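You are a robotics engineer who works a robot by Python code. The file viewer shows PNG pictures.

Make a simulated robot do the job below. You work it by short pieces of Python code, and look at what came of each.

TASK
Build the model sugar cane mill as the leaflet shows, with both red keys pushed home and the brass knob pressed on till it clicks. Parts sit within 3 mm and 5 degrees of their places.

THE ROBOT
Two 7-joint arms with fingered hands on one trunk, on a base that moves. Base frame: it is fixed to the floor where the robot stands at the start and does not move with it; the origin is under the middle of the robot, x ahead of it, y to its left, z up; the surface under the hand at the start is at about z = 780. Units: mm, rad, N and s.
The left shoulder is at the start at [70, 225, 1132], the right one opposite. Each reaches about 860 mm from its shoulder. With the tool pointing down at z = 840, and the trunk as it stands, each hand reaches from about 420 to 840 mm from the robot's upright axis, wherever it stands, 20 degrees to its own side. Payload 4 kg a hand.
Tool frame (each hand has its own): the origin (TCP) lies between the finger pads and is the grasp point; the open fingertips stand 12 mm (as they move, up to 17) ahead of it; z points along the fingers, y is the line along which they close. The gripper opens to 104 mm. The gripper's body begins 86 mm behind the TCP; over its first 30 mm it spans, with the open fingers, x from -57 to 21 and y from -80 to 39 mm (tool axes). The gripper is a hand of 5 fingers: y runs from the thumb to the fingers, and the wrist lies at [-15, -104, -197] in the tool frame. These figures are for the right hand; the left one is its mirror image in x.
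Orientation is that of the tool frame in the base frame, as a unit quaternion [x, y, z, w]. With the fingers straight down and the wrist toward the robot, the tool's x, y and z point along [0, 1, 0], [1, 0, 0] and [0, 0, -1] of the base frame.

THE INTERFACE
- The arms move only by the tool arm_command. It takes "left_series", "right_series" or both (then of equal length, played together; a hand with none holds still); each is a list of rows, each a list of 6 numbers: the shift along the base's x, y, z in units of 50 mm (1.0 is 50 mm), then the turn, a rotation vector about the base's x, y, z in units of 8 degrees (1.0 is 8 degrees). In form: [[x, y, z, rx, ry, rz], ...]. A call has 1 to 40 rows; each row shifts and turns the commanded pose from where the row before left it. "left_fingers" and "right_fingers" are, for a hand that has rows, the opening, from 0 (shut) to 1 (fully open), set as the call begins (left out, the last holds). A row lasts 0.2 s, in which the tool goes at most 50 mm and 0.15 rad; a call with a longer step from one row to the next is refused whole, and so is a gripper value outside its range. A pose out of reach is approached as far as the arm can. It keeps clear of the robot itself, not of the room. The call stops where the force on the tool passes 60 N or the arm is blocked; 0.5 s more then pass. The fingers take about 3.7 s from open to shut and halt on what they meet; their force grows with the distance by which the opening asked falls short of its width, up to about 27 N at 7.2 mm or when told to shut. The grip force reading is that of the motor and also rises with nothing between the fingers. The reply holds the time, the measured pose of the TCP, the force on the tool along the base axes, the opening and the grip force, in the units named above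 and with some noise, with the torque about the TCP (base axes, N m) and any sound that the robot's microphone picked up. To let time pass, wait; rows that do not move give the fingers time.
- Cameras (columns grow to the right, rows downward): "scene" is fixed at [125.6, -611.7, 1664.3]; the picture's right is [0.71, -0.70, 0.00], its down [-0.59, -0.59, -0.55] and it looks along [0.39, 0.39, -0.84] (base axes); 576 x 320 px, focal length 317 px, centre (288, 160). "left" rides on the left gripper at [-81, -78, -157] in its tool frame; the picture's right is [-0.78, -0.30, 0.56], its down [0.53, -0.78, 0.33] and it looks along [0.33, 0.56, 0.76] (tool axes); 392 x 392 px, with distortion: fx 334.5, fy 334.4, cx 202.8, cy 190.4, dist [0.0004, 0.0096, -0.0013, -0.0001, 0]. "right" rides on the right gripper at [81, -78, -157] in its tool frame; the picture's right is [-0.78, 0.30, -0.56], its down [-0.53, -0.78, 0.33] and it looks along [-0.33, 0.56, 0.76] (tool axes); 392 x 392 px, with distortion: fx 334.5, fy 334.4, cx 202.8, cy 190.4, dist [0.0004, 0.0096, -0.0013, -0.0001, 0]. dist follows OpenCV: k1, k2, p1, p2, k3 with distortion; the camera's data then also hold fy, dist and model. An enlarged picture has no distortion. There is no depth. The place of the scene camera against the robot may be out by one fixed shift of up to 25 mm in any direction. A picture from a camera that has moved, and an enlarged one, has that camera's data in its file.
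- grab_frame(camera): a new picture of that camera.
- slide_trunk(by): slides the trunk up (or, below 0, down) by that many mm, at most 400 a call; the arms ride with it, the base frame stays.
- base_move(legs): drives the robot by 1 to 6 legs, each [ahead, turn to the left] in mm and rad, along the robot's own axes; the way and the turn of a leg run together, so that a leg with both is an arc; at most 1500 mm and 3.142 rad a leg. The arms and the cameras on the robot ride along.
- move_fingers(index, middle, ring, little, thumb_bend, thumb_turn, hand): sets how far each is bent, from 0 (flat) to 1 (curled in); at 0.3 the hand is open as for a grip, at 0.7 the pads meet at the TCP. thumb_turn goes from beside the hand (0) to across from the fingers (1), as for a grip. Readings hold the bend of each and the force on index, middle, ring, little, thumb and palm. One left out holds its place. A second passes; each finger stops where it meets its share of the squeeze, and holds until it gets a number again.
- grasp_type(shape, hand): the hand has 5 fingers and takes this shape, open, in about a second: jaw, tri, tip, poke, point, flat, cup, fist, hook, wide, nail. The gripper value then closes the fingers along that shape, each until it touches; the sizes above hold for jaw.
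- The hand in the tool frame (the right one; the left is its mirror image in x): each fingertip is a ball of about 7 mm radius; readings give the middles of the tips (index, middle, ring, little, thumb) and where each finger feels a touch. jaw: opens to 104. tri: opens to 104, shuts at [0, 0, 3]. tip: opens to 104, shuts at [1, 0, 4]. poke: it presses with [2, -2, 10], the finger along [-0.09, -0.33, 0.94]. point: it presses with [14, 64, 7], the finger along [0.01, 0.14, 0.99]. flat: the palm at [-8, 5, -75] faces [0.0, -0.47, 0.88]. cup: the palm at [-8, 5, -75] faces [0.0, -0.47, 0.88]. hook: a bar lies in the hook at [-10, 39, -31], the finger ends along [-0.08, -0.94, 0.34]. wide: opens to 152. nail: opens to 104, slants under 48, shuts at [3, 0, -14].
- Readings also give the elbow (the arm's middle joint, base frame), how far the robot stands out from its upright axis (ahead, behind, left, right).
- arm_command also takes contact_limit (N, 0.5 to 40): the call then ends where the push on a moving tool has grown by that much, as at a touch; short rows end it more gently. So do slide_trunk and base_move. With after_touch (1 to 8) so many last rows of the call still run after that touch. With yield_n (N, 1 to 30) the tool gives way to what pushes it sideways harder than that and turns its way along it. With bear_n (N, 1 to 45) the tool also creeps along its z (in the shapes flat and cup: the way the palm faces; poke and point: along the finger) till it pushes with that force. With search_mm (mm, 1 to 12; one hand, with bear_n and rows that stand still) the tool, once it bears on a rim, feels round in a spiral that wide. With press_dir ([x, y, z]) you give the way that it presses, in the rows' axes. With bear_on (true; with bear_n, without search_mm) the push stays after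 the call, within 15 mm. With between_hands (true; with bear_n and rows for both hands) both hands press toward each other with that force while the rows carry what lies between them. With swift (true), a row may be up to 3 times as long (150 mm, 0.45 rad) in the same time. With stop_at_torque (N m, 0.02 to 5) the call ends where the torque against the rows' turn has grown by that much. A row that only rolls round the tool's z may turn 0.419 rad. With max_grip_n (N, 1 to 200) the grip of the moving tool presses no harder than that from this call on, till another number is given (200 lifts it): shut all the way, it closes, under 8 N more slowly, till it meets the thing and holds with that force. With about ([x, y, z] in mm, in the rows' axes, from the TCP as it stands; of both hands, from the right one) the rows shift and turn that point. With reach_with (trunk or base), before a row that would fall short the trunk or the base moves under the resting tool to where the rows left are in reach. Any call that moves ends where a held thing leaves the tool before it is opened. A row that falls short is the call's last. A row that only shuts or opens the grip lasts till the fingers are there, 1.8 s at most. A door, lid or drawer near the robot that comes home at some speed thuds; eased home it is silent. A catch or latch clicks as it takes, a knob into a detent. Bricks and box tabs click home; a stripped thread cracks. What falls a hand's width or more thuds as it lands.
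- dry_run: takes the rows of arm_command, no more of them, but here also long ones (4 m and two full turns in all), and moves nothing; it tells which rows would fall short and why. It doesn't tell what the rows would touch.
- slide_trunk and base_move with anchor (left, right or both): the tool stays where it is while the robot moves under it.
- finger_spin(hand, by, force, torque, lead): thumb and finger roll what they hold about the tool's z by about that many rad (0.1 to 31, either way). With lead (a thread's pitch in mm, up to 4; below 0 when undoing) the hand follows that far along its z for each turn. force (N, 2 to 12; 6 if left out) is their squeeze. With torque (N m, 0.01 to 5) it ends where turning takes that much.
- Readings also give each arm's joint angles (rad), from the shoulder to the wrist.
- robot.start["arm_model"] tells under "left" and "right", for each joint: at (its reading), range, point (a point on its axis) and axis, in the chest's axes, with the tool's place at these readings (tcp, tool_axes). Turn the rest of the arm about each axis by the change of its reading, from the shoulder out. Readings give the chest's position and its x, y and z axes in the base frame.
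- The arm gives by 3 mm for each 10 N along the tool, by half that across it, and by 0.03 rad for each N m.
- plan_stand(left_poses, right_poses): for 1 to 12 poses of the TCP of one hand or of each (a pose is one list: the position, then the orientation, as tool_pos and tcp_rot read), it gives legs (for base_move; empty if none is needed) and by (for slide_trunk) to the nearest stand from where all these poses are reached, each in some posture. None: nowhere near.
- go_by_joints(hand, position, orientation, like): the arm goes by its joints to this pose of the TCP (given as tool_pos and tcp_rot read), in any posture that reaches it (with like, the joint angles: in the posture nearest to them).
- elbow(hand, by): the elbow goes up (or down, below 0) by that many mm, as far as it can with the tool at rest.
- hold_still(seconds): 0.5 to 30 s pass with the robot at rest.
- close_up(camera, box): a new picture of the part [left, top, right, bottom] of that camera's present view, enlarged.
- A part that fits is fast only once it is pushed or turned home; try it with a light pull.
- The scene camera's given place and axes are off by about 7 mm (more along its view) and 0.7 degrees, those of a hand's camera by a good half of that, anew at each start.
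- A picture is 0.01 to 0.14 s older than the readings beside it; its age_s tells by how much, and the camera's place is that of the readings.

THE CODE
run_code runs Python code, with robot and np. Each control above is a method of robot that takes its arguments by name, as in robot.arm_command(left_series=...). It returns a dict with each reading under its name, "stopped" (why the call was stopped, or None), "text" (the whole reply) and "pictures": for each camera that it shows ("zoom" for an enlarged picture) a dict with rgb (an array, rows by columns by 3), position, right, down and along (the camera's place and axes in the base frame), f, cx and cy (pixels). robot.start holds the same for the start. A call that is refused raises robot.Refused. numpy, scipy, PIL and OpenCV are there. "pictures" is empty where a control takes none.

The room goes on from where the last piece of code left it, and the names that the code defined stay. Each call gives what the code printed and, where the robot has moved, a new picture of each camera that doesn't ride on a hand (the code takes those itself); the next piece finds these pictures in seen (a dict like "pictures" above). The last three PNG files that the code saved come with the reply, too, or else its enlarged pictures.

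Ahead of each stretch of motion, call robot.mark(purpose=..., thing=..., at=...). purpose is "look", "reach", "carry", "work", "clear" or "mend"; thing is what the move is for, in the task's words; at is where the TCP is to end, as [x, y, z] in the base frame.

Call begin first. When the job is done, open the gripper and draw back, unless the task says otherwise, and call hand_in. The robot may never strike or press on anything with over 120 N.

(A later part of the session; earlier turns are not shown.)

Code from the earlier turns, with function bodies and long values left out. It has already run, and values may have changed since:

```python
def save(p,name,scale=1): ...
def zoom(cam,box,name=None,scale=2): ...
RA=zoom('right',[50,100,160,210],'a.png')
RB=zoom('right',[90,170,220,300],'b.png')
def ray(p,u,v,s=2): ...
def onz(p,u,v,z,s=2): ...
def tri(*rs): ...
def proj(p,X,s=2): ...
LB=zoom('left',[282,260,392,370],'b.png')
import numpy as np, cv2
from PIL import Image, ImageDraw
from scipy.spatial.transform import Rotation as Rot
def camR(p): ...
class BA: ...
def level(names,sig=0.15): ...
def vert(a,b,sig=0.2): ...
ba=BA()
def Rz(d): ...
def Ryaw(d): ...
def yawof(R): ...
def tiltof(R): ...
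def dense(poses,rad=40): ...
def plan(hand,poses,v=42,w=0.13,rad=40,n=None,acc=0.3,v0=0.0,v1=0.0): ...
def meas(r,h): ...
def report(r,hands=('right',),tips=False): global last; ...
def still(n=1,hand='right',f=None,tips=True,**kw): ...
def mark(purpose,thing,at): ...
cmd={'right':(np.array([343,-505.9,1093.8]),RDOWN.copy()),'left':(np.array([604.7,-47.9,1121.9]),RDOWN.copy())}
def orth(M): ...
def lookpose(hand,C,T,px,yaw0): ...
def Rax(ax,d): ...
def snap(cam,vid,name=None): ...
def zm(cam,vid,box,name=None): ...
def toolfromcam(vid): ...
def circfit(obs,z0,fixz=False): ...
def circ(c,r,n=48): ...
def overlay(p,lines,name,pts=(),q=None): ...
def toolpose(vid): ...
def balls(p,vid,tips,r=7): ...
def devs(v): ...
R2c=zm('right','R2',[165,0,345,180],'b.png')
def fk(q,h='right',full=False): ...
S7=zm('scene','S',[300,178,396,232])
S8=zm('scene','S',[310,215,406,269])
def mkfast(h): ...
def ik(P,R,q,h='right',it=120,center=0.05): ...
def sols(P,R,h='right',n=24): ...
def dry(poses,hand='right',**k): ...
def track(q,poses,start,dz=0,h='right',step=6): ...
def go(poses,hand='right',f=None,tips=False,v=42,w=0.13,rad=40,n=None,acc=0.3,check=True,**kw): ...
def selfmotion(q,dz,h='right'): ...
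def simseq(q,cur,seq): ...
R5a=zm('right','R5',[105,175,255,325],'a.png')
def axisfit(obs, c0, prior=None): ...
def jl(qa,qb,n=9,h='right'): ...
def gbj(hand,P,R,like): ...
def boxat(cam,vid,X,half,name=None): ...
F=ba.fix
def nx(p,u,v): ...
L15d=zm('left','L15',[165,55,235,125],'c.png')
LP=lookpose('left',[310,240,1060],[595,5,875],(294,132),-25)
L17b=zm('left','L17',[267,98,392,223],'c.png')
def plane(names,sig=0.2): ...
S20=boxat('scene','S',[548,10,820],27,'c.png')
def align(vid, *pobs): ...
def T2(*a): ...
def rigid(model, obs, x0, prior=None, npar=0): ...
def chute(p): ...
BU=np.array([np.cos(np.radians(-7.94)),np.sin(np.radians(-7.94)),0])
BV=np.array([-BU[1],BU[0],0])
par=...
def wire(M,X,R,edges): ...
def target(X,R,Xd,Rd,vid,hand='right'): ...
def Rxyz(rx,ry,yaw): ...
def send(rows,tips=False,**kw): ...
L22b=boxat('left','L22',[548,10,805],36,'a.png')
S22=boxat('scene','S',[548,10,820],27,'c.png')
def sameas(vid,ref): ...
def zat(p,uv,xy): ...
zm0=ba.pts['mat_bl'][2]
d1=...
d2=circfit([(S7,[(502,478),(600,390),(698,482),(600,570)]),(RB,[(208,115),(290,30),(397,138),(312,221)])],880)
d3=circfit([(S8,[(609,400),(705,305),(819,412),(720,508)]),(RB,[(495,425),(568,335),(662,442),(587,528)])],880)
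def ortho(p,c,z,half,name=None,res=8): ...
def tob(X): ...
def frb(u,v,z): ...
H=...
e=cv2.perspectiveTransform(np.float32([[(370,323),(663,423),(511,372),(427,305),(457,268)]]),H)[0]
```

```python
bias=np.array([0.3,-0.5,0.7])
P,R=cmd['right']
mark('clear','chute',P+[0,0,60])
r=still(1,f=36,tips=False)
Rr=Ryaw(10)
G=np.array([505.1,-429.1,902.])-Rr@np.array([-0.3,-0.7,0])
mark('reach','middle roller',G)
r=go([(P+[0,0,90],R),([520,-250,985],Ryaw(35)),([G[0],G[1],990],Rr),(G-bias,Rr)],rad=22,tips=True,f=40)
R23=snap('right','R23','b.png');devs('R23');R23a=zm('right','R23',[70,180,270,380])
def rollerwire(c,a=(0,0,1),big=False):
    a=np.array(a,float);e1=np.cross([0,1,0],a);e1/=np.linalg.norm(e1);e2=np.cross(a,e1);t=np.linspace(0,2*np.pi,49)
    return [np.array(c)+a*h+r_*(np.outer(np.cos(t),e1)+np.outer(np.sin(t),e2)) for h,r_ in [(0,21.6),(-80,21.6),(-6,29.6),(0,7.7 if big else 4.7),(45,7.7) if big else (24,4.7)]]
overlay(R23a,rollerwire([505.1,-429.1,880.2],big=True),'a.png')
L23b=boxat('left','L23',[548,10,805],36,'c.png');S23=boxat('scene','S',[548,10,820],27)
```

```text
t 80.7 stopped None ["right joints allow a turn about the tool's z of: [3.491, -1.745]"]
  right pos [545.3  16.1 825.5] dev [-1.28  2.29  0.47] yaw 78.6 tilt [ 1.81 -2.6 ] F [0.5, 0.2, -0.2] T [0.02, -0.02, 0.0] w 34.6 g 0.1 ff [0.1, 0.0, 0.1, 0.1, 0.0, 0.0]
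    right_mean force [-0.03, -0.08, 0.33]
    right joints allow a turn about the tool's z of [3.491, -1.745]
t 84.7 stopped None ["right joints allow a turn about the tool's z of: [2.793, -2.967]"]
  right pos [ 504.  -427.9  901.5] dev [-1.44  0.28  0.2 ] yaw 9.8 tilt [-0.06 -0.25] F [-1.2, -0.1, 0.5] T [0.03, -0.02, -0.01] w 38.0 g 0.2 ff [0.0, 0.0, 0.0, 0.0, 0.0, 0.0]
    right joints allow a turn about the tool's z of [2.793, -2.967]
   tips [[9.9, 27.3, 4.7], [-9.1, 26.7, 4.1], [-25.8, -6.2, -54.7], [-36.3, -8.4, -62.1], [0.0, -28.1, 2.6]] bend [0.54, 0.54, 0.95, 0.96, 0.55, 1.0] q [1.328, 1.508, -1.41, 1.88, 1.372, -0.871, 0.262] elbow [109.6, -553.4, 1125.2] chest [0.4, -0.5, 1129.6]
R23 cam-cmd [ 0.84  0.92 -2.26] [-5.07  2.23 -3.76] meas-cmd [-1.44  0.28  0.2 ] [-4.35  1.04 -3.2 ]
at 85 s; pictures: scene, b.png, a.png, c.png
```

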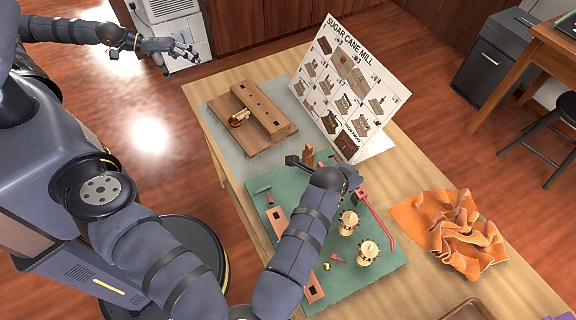

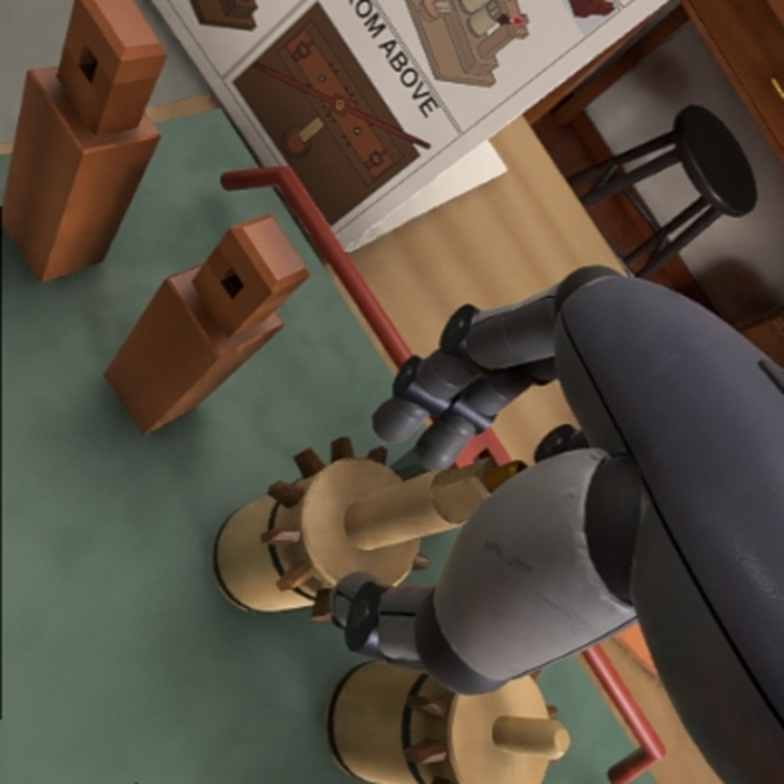

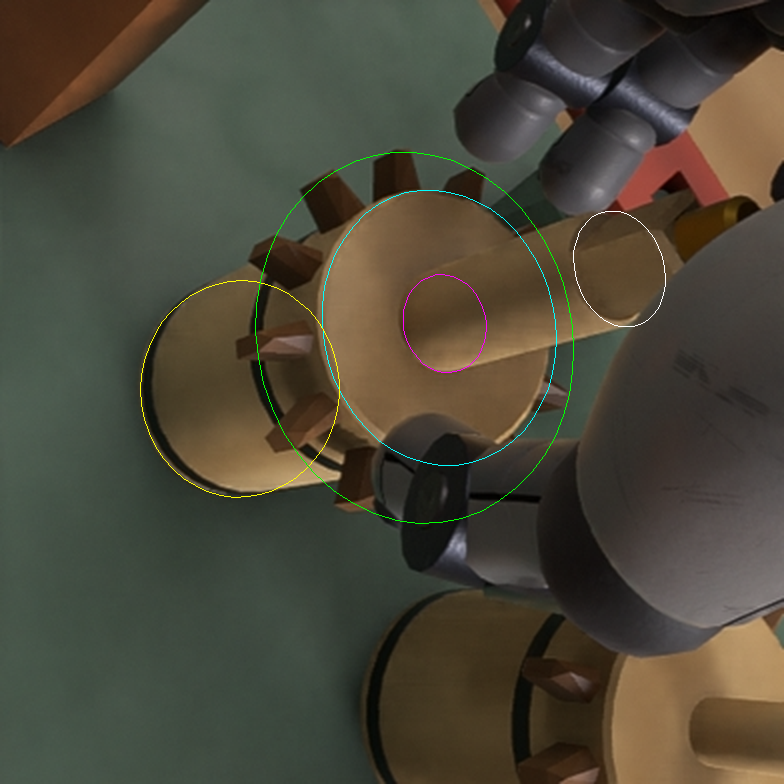

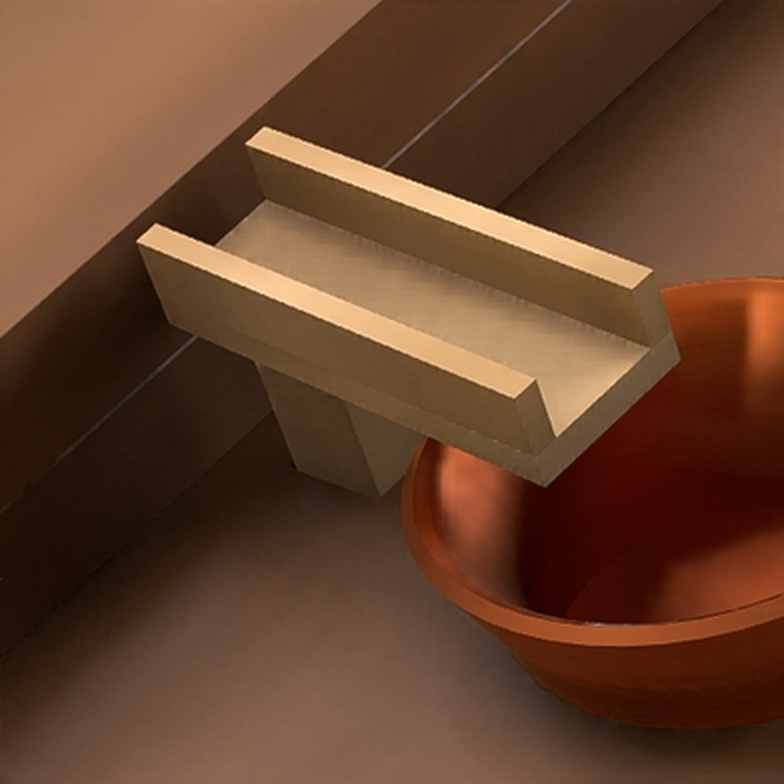

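```python
sameas('L23','L20')
X,R_,_=rigid(lambda p:chute(par),[(L23b,{'tfr':(653,268),'tfl':(516,399),'bfl':(546,487),'bfr':(681,355),'tbr':(265,126),'tbl':(135,241),'bbl':(168,323),('pfl','Pfl'):[(378,498),(345,402)],('pbl','Pbl'):[(298,470),(258,363)]})],[553,10,785,0,0,-8])
def crop(p,box,name,g=2.5,lines=(),k=8):
    x0,y0,x1,y1=box;im=np.clip(255*(p['rgb'][y0:y1,x0:x1]/255.)**(1/g),0,255).astype(np.uint8);im=Image.fromarray(im).resize(((x1-x0)*k,(y1-y0)*k),Image.BICUBIC);d=ImageDraw.Draw(im)
    for i,l in enumerate(lines):d.line([tuple(x) for x in (proj(F(p),l,1)-[x0,y0])*k],fill=['cyan','yellow','lime','magenta'][i%4])
    im.save(name)
sqp=np.array([ba.pts[k] for k in('sq_bl','sq_br','sq_fr','sq_fl','sq_bl')])
crop(LB,(100,315,170,385),'a.png',2,[sqp,sqp-[0,0,10],sqp-[0,0,12]],11)
crop(LB,(100,315,170,385),'b.png',2,[],11)
save(S23,'c.png',2)
```

```text
pos [552.38  10.46 786.51] rx,ry,yaw [-1.14 -3.4  -8.64] par [] 
   sd [1.09 0.98 0.94 0.32 0.29 0.22] max res px 4.4
at 85 s; pictures: a.png, b.png, c.png
```

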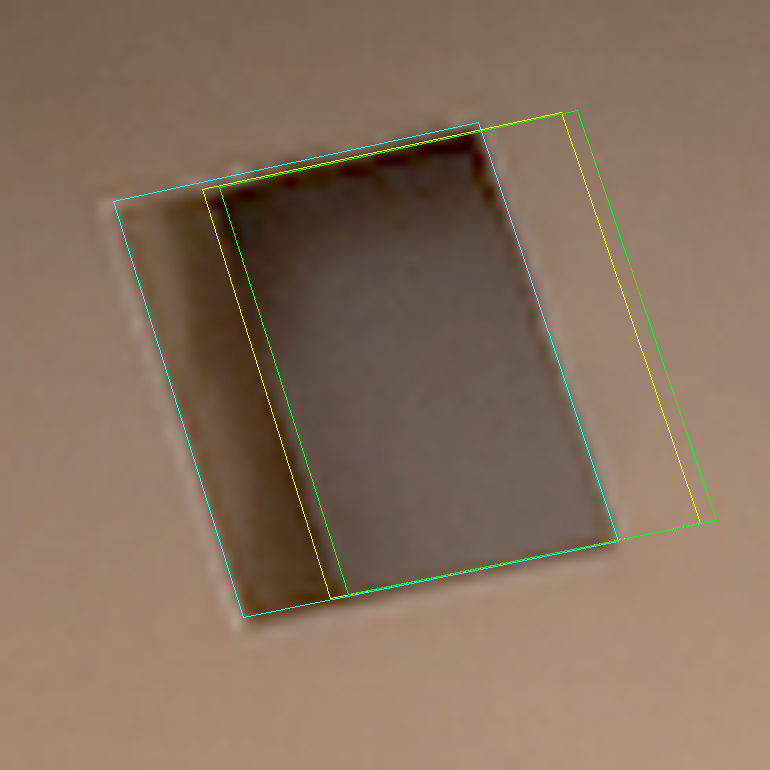

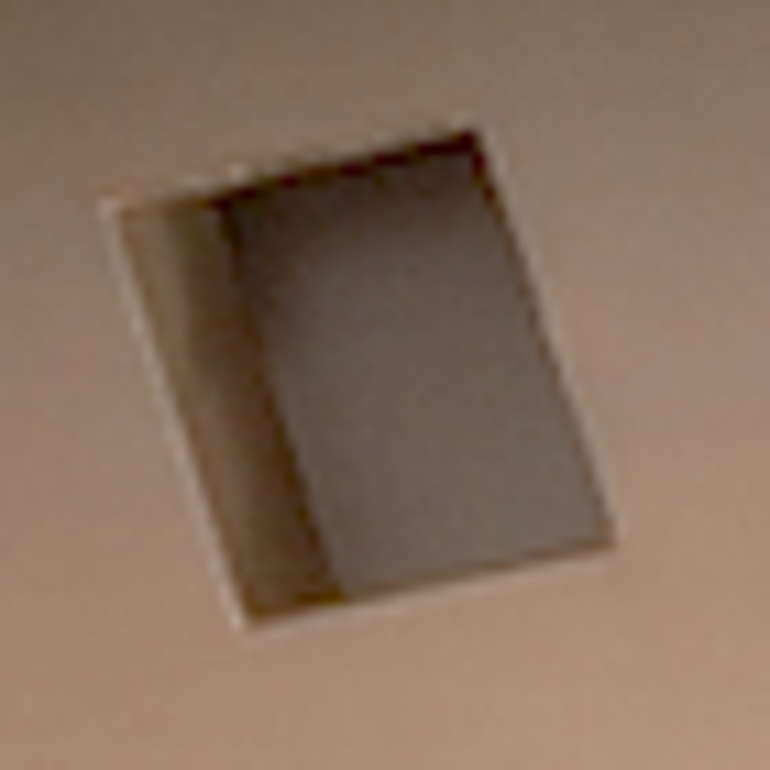

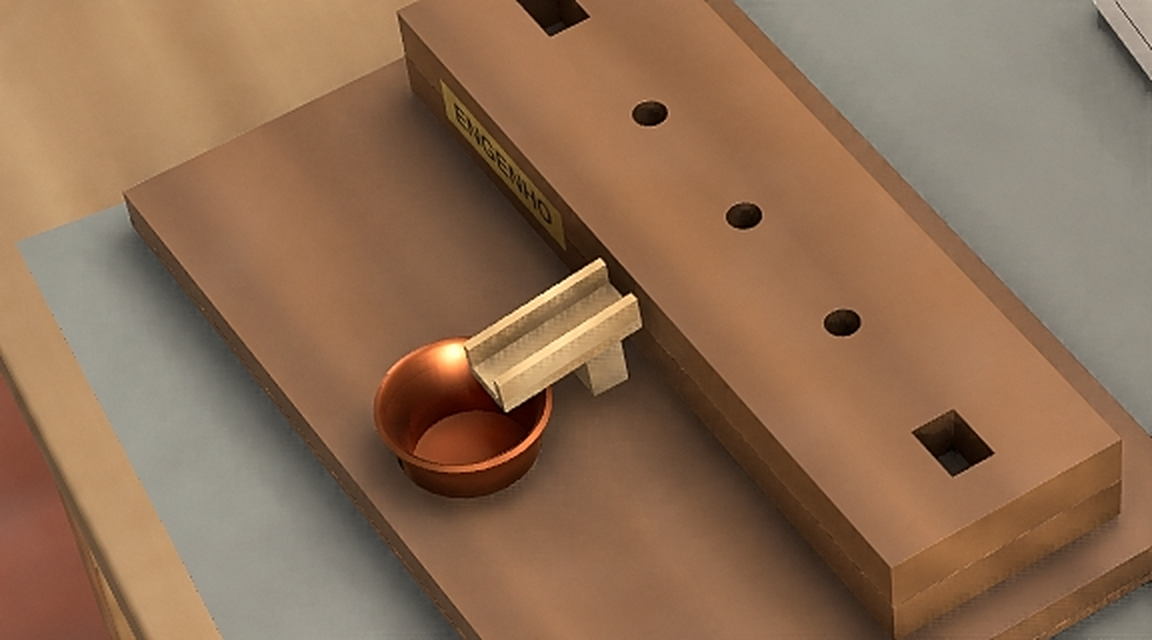

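```python
Rl=Ryaw(-8);Pp=frb(-51,0,0);Pp[2]=839;Pp=Pp-Rl@np.array([0.3,46,0]);print(Pp)
mark('reach','chute',Pp)
r=go([(Pp+[0,5,45],Rl),(Pp+[0,0,6],Rl)],'left',f=78,rad=30,tips=True)
L24=snap('left','L24');devs('L24');L24a=boxat('left','L24',[553,10,830],55,'a.png');S24=boxat('scene','S',[548,10,820],27,'b.png')
```

```text
[510.29  15.41 839.  ]
t 87.2 stopped None ["left joints allow a turn about the tool's z of: [3.84, -0.524]"]
  left pos [511.   14.7 845.4] dev [ 0.71 -0.71  0.4 ] yaw -8.0 tilt [0. 0.] F [0.4, 0.5, 0.1] T [-0.01, 0.01, 0.05] w 75.4 g 0.0 ff [0.1, 0.0, 0.0, 0.0, 0.0, 0.1]
    left joints allow a turn about the tool's z of [3.84, -0.524]
   tips [[-7.8, 45.5, 4.4], [8.1, 46.4, 4.2], [24.9, -6.4, -53.9], [35.8, -7.7, -61.7], [-0.2, -47.4, 3.7]] bend [0.4, 0.4, 0.95, 0.96, 0.42, 0.99] q [0.855, 0.34, -1.054, 1.941, 0.394, -1.663, 1.007] elbow [315.4, 318.5, 932.0] chest [1.2, -0.1, 1131.8]
L24 cam-cmd [ 3.05 -1.86 -0.71] [ 0.12 -0.98 -2.52] meas-cmd [ 0.71 -0.71  0.4 ] [-0.    0.   -0.47]
at 87 s; pictures: scene, a.png, b.png
```

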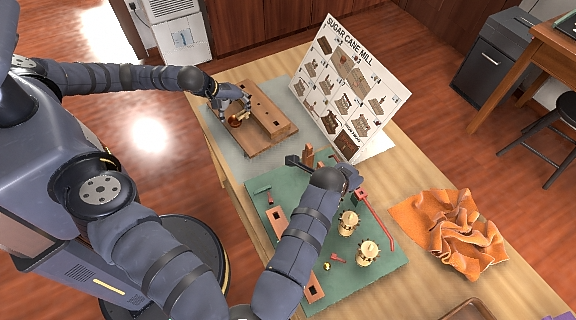

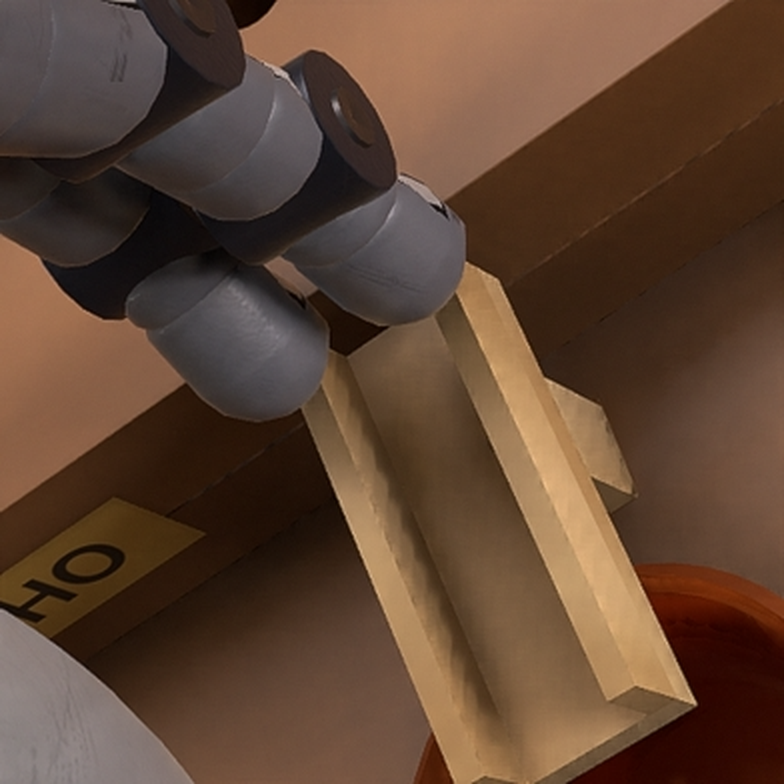

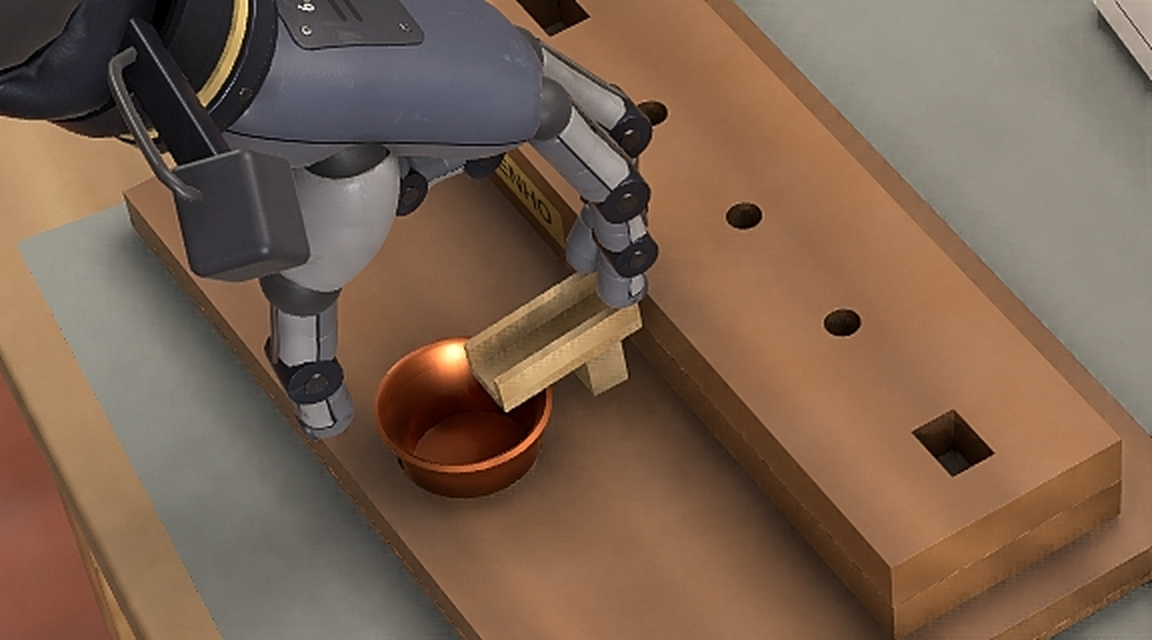

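```python
align('L24',(L24a,dict(lab_tr=(117,498),lab_br=(207,533),sq_fr=(637,495))))
X=T2(L24a,(391,249),S24,(623,285));print('index',tob(X),X)
X2,R_,_=rigid(lambda p:chute(par),[(L23b,{'tfr':(653,268),'tfl':(516,399),'bfl':(546,487),'bfr':(681,355),'tbr':(265,126),'tbl':(135,241),'bbl':(168,323)}),(L24a,{'bfr':(697,705),'tfr':(638,685),'bbr':(497,279)}),(S24,{'bfr':(506,412),'bbr':(642,326)})],[553,10,785,0,0,-8])
b=tob(X);corr=(-52-b[0])*BU+(-8.5-b[1])*BV;print(corr)
assert np.linalg.norm(corr)<5
P=cmd['left'][0]+corr
mark('work','chute',P+[0,0,-9])
r=go([(P+[0,0,-2],Rl),(P+[0,0,-18],Rl)],'left',v=2.2,rad=2,contact_limit=12,tips=True)
L25=snap('left','L25');devs('L25');L25a=boxat('left','L25',[548,10,822],55,'a.png');S25=boxat('scene','S',[548,10,820],27,'b.png')
```

```text
L24 dv [-1.27 -0.11 -0.16  1.02  2.52 -1.49] px res [-0.72 -1.58  0.49  0.6   0.35  1.11]
    [557.85  -0.57 837.97] [0.15, 0.15]
index [-47.69  -9.51   9.2 ] [557.85  -0.57 837.97]
pos [553.67   9.34 785.22] rx,ry,yaw [-1.05 -3.71 -8.19] par [] 
   sd [0.2  0.34 0.14 0.46 0.22 0.19] max res px 5.9
[-4.13  1.6   0.  ]
  (planned end [506.16  17.01 827.  ] got [506.35  16.94 841.7 ] )
t 89.8 stopped stopped in row 11 (left hand): the force on the tool changed by as much as was asked; the commanded pose now lies on the row's line, as far along as the tool got ["left joints allow a turn about the tool's z of: [3.84, -0.524]", "stopped in row 11 (left hand): the force on the tool changed by as much as was asked; the commanded pose now lies on the row's line, as far along as the tool got"]
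  left pos [507.7  16.9 842.2] dev [ 1.35 -0.04  0.5 ] yaw -7.9 tilt [ 1.21 -0.16] F [0.8, 0.1, 4.8] T [0.0, -0.24, 0.01] w 75.7 g 0.1 ff [0.0, 4.2, 0.0, 0.0, 0.0, 0.0]
    left_touch [None, [9.7, 46.8, 12.8], None, None, None]
    left joints allow a turn about the tool's z of [3.84, -0.524]
   tips [[-7.8, 45.5, 4.4], [8.1, 45.9, 4.5], [24.9, -6.4, -53.9], [35.8, -7.7, -61.7], [-0.2, -47.4, 3.7]] bend [0.4, 0.4, 0.95, 0.96, 0.42, 0.99] q [0.838, 0.349, -1.059, 1.963, 0.365, -1.655, 1.018] elbow [309.4, 321.3, 927.6] chest [-0.3, 0.1, 1130.0]
L25 cam-cmd [ 2.58 -2.09 -1.08] [ -4.77 -21.6   -0.71] meas-cmd [ 1.35 -0.04  0.5 ] [ -2.89 -21.06   2.35]
at 90 s; pictures: scene, a.png, b.png
```

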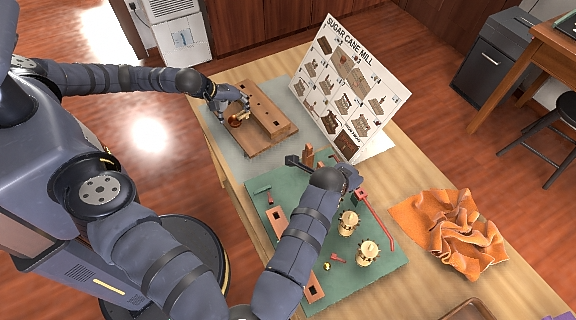

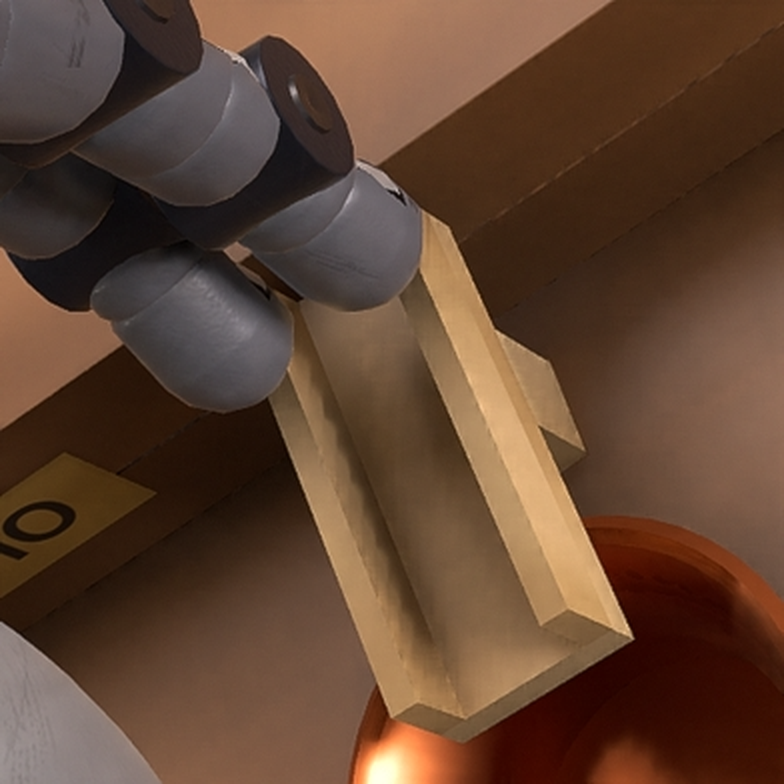

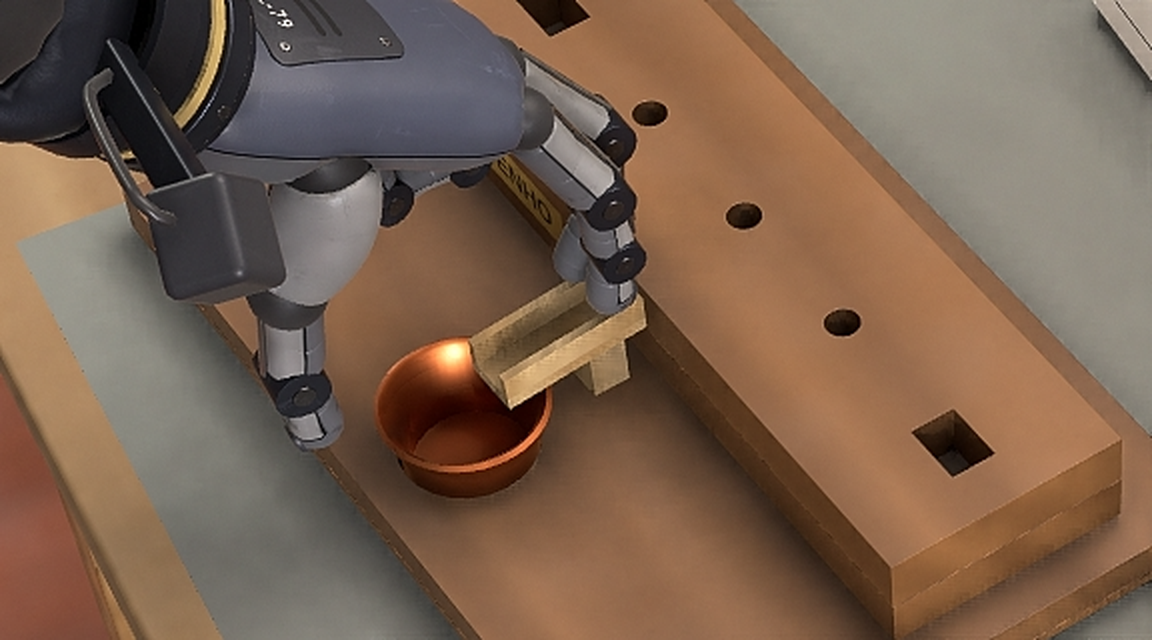

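```python
align('L25',(L25a,dict(lab_tr=(64,452),lab_br=(158,493),sq_fr=(586,452))))
X2,R_,_=rigid(lambda p:chute(par),[(L25a,{'bfr':(634,638),'tfr':(569,608),'tfl':(392,716),'bfl':(462,742),'bbr':(446,224)}),(S25,{'bfr':(512,409),'bbr':(647,324)})],[553,10,785,0,0,-8])
print(proj(F(S25),np.array([ba.pts[k] for k in('h1','h2','h3','blk_fr')])))
print(zat(R5a,(366,95),ba.pts['sq_bl']) if 'R5a' in dir() else None)
```

```text
L25 dv [-0.19  0.24 -0.08  2.12  0.51 -2.69] px res [ 0.68 -0.91 -0.89 -0.64  0.16  1.52]
pos [552.34  10.08 785.41] rx,ry,yaw [ 0.83 -0.4  -6.56] par [] 
   sd [0.56 0.42 0.63 0.58 0.37 0.23] max res px 4.8
[[649.88 113.59]
 [744.45 215.91]
 [842.96 322.44]
 [892.39 567.41]]
None
at 90 s; pictures: none, as the robot has not moved
```

```python
pts3=[(-135,150,-34),(-135,-150,-34),(65,-150,-34),(-135,150,-49),(-135,-150,-49),(65,-150,-49),(-40,135,0),(-40,-135,0),(40,-135,0),(40,135,0),(-40,135,-34),(-40,-135,-34),(40,-135,-34),(0,108,0),(0,-108,0),(0,52,107),(0,-52,107),(0,0,152)]
pts2=[(147,683),(616,599),(711,428),(155,701),(622,617),(719,445),(185,565),(616,483),(655,411),(217,496),(204,602),(631,523),(672,450),(244,522),(591,456),(271,376),(441,341),(328,300)]
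A=[]
for X,(u,v) in zip(pts3,pts2):
    X=np.r_[np.array(X)/100,1];A+=[np.r_[X,0*X,-u/500*X],np.r_[0*X,X,-v/500*X]]
Pm=np.linalg.svd(np.array(A))[2][-1].reshape(3,4)
def pl(X):y=Pm@np.r_[np.array(X)/100,1];return y[:2]/y[2]*500
print(np.array([pl(X)-uv for X,uv in zip(pts3,pts2)]).T)
M=chute(par)
for dep in (9.4,12):
    print(dep,{k:pl(np.array(M[k])+[-54,0,-34-dep]).round(1) for k in('tbl','tbr','tfl','tfr','bfl','bfr')})
p=snap('left','L25','a.png')
```

```text
[[-0.45 -1.84 -0.85  0.09 -0.3  -1.33  0.53  0.82  0.26 -0.35  1.04  3.17  0.61 -0.9  -0.   -0.75 -0.56  0.82]
 [ 0.61  0.47 -2.   -0.81 -0.07 -0.4  -1.21 -0.88  0.03  0.34  0.92  0.19  3.16  0.22 -0.55 -0.75 -0.41  1.16]]
9.4 {'tbl': array([380.9, 528.3]), 'tbr': array([412.9, 522.2]), 'tfl': array([361.7, 572.1]), 'tfr': array([393.3, 566.2]), 'bfl': array([368.5, 585.7]), 'bfr': array([400.1, 579.9])}
12 {'tbl': array([382.4, 531.3]), 'tbr': array([414.3, 525.3]), 'tfl': array([363.1, 575.1]), 'tfr': array([394.7, 569.2]), 'bfl': array([369.9, 588.7]), 'bfr': array([401.5, 582.9])}
at 90 s; pictures: a.png
```

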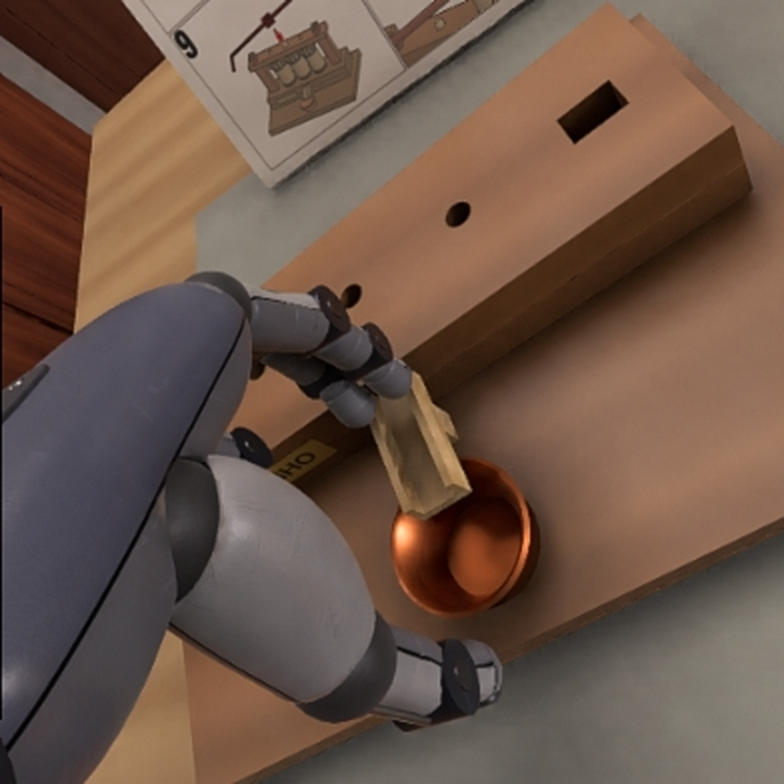

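```python
tp,R=toolpose('R23')
c,a=axisfit([(R23a,0,21.6,[(317,320),(420,188),(549,330),(347,405)]),(R23a,None,7.7,[(440,267),(560,221),(470,365),(620,322)]),(R23a,-80,21.6,[(141,385),(240,493),(168,460),(185,300)])],[505,-429,880],prior=lambda x:[x[3]*100,x[4]*100,(x[2]-879.5)*.2])
t=R.T@(c-tp);print('in tool',t)
corr=R@np.array([t[0]+0.0,t[1]+0.7,0]);print(corr)
assert np.linalg.norm(corr)<3
lp=[(cmd['left'][0]+[-3,8,45],Rl),LP]
rl=plan('left',lp);rr=plan('right',[(cmd['right'][0]+corr,Rr)],n=1)+[[0.]*6]*(len(rl)-1)
t_=robot.dry_run(left_series=rl,right_series=rr)['text'];assert 'every row is in reach' in t_,t_
mark('clear','chute',LP[0])
r=send({'left':rl,'right':rr},tips=True,left_fingers=1.0,right_fingers=0.0,max_grip_n=12)
R26=snap('right','R26');devs('R26');R26a=zm('right','R26',[70,180,270,380],'a.png');R26b=zm('right','R26',[0,0,220,220],'b.png')
L26=snap('left','L26','c.png')
```

```text
c [ 506.26 -429.08  877.6 ] +- [0.24 0.19 0.54] tilt deg [0.01 0.19] +- [0.09 0.08] maxres 0.40
in tool [-1.69 -0.26 21.44]
[ 0.72 -1.59  0.01]
t 92.3 stopped None ["left joints allow a turn about the tool's z of: [0.0, 0.0]", "right joints allow a turn about the tool's z of: [2.793, -2.967]"]
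  left pos [463.1 205.1 944. ] dev [ 1.03 -0.69 -1.98] yaw -32.1 tilt [ 16.57 -22.48] F [-1.0, 0.9, -0.3] T [0.03, 0.0, 0.03] w 102.1 g 0.2 ff [0.0, 0.0, 0.1, 0.1, 0.0, 0.0]
    left joints allow a turn about the tool's z of [0.0, 0.0]
   tips [[-9.3, 59.3, 2.9], [7.7, 59.1, 3.9], [24.9, -6.4, -53.9], [35.8, -7.7, -61.7], [-0.6, -59.7, 1.3]] bend [0.31, 0.3, 0.95, 0.96, 0.3, 0.97] q [0.391, 1.442, -0.578, 2.302, 1.162, -0.386, 0.393] elbow [106.8, 548.4, 1085.1] chest [-1.2, -0.2, 1130.9]
  right pos [ 505.  -429.7  902.7] dev [-1.16  0.07  1.39] yaw 9.8 tilt [-0.06 -0.25] F [0.0, -0.4, -0.3] T [0.02, 0.01, 0.01] w 3.2 g 10.4 ff [6.3, 4.5, 0.0, 0.1, 9.6, 0.0]
    right_touch [[5.3, 3.8, 5.1], [-6.0, 5.4, 4.2], None, None, [-1.0, -9.1, 2.5]]
    right joints allow a turn about the tool's z of [2.793, -2.967]
   tips [[10.1, 7.4, 4.3], [-9.1, 8.1, 3.9], [-24.3, -7.1, -63.0], [-36.6, -7.3, -69.1], [-1.2, -13.7, 2.7]] bend [0.68, 0.69, 1.0, 1.0, 0.66, 1.0] q [1.326, 1.506, -1.41, 1.874, 1.372, -0.867, 0.257] elbow [108.9, -553.0, 1123.9] chest [-1.2, -0.2, 1130.9]
R26 cam-cmd [ 1.37  0.75 -1.33] [-3.85  0.87 -3.19] meas-cmd [-1.16  0.07  1.39] [-4.35  1.04 -3.2 ]
at 92 s; pictures: scene, a.png, b.png, c.png
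```

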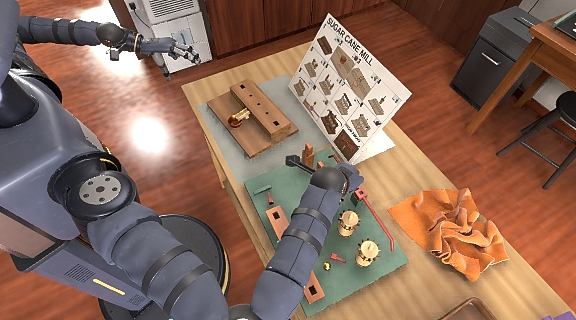

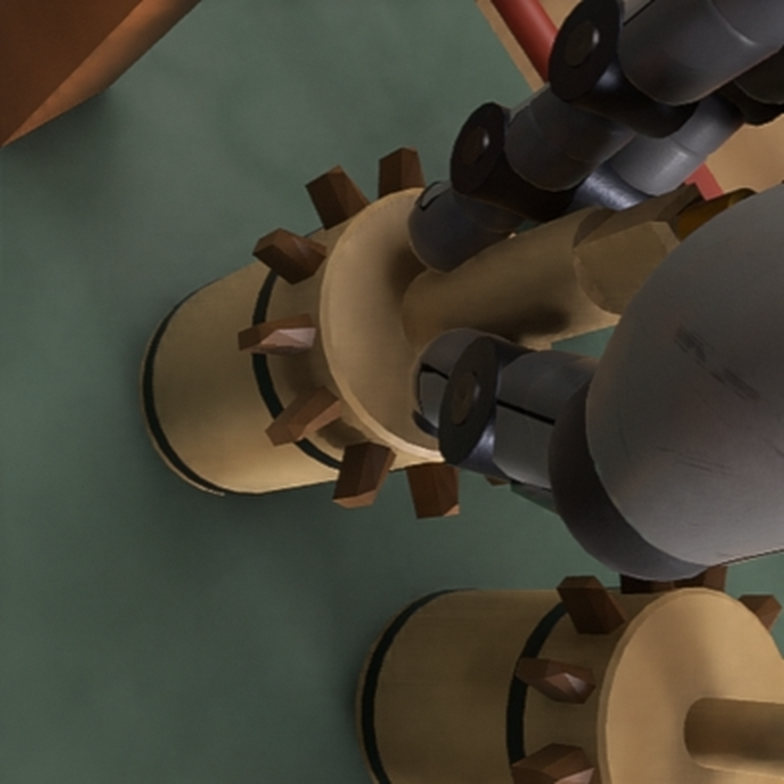

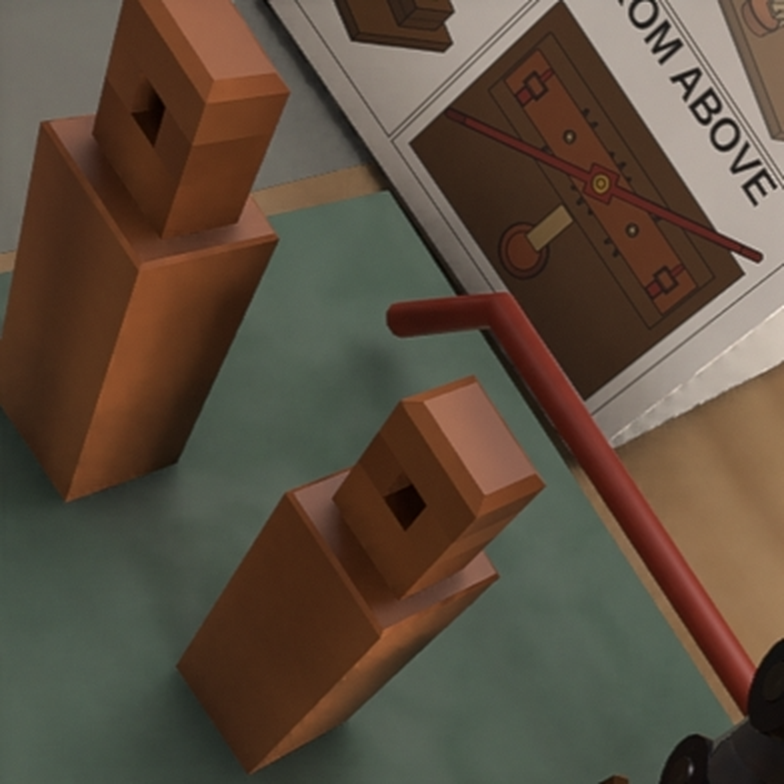

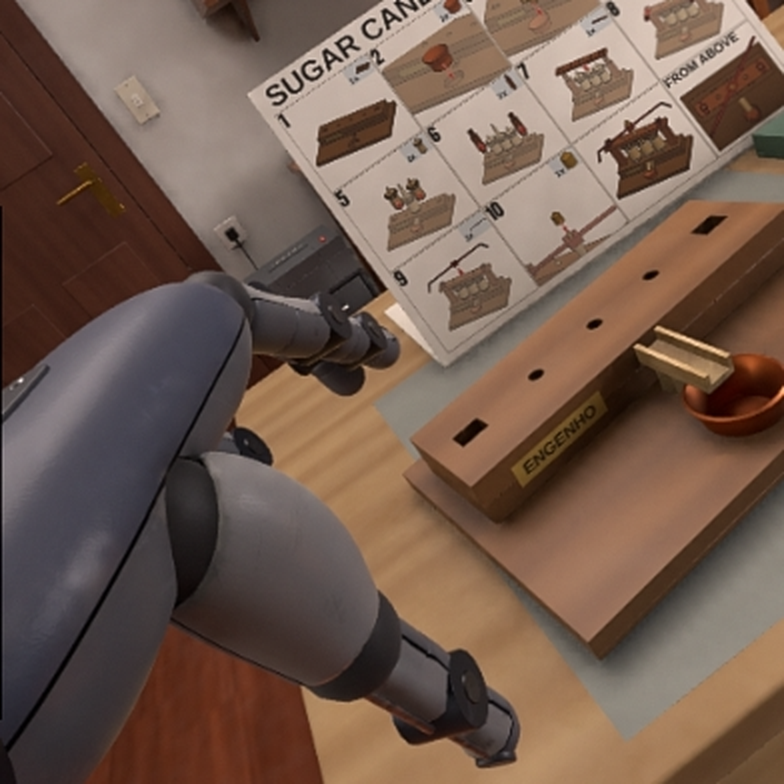

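```python
L26a=zm('left','L26',[197,160,317,280]);L26b=zm('left','L26',[267,98,392,223])
Rr2=Rz(40.3)@Rr;P=cmd['right'][0];H2=ba.pts['h2']
E=np.array([H2[0]+0.3,H2[1]+0.3,955.])
mark('carry','middle roller',[E[0],E[1],931])
r=go([(P+[0,0,55],Rr),([455,-365,965],Rz(8)@Rr),([490,-220,968],Rz(20)@Rr),(E+[0,0,14],Rr2),(E,Rr2)],v=30,acc=0.15,rad=25,tips=True)
R27=snap('right','R27');devs('R27');R27a=zm('right','R27',[70,180,270,380],'a.png')
L27a=boxat('left','L27',H2+[0,0,62],65,'b.png')
S27=boxat('scene','S',H2+[0,0,50],30,'c.png')
```

```text
t 97.7 stopped None ["right joints allow a turn about the tool's z of: [2.443, -1.396]"]
  right pos [606.9   2.4 956.9] dev [ 0.2  -0.16  1.9 ] yaw 50.3 tilt [0.25 0.03] F [0.7, -0.8, -0.8] T [-0.01, -0.02, -0.03] w 3.1 g 11.6 ff [9.2, 7.2, 0.0, 0.0, 12.4, 0.0]
    right_touch [[5.9, 3.0, 4.6], [-6.3, 5.1, 3.7], None, None, [-0.6, -8.7, 2.7]]
    right joints allow a turn about the tool's z of [2.443, -1.396]
   tips [[8.9, 5.7, 4.6], [-9.1, 8.1, 3.9], [-24.7, -3.6, -65.3], [-36.0, -5.2, -69.9], [-1.2, -13.7, 2.7]] bend [0.68, 0.69, 1.0, 1.0, 0.66, 1.0] q [1.491, 0.419, -1.377, 1.477, 1.361, -1.084, 0.185] elbow [380.5, -342.1, 1108.9] chest [-0.4, 0.6, 1129.7]
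R27 cam-cmd [ 1.59  1.19 -1.11] [-1.82 -7.09 -3.83] meas-cmd [ 0.2  -0.16  1.9 ] [ 0.52 -4.44 -0.55]
at 98 s; pictures: scene, a.png, b.png, c.png
```

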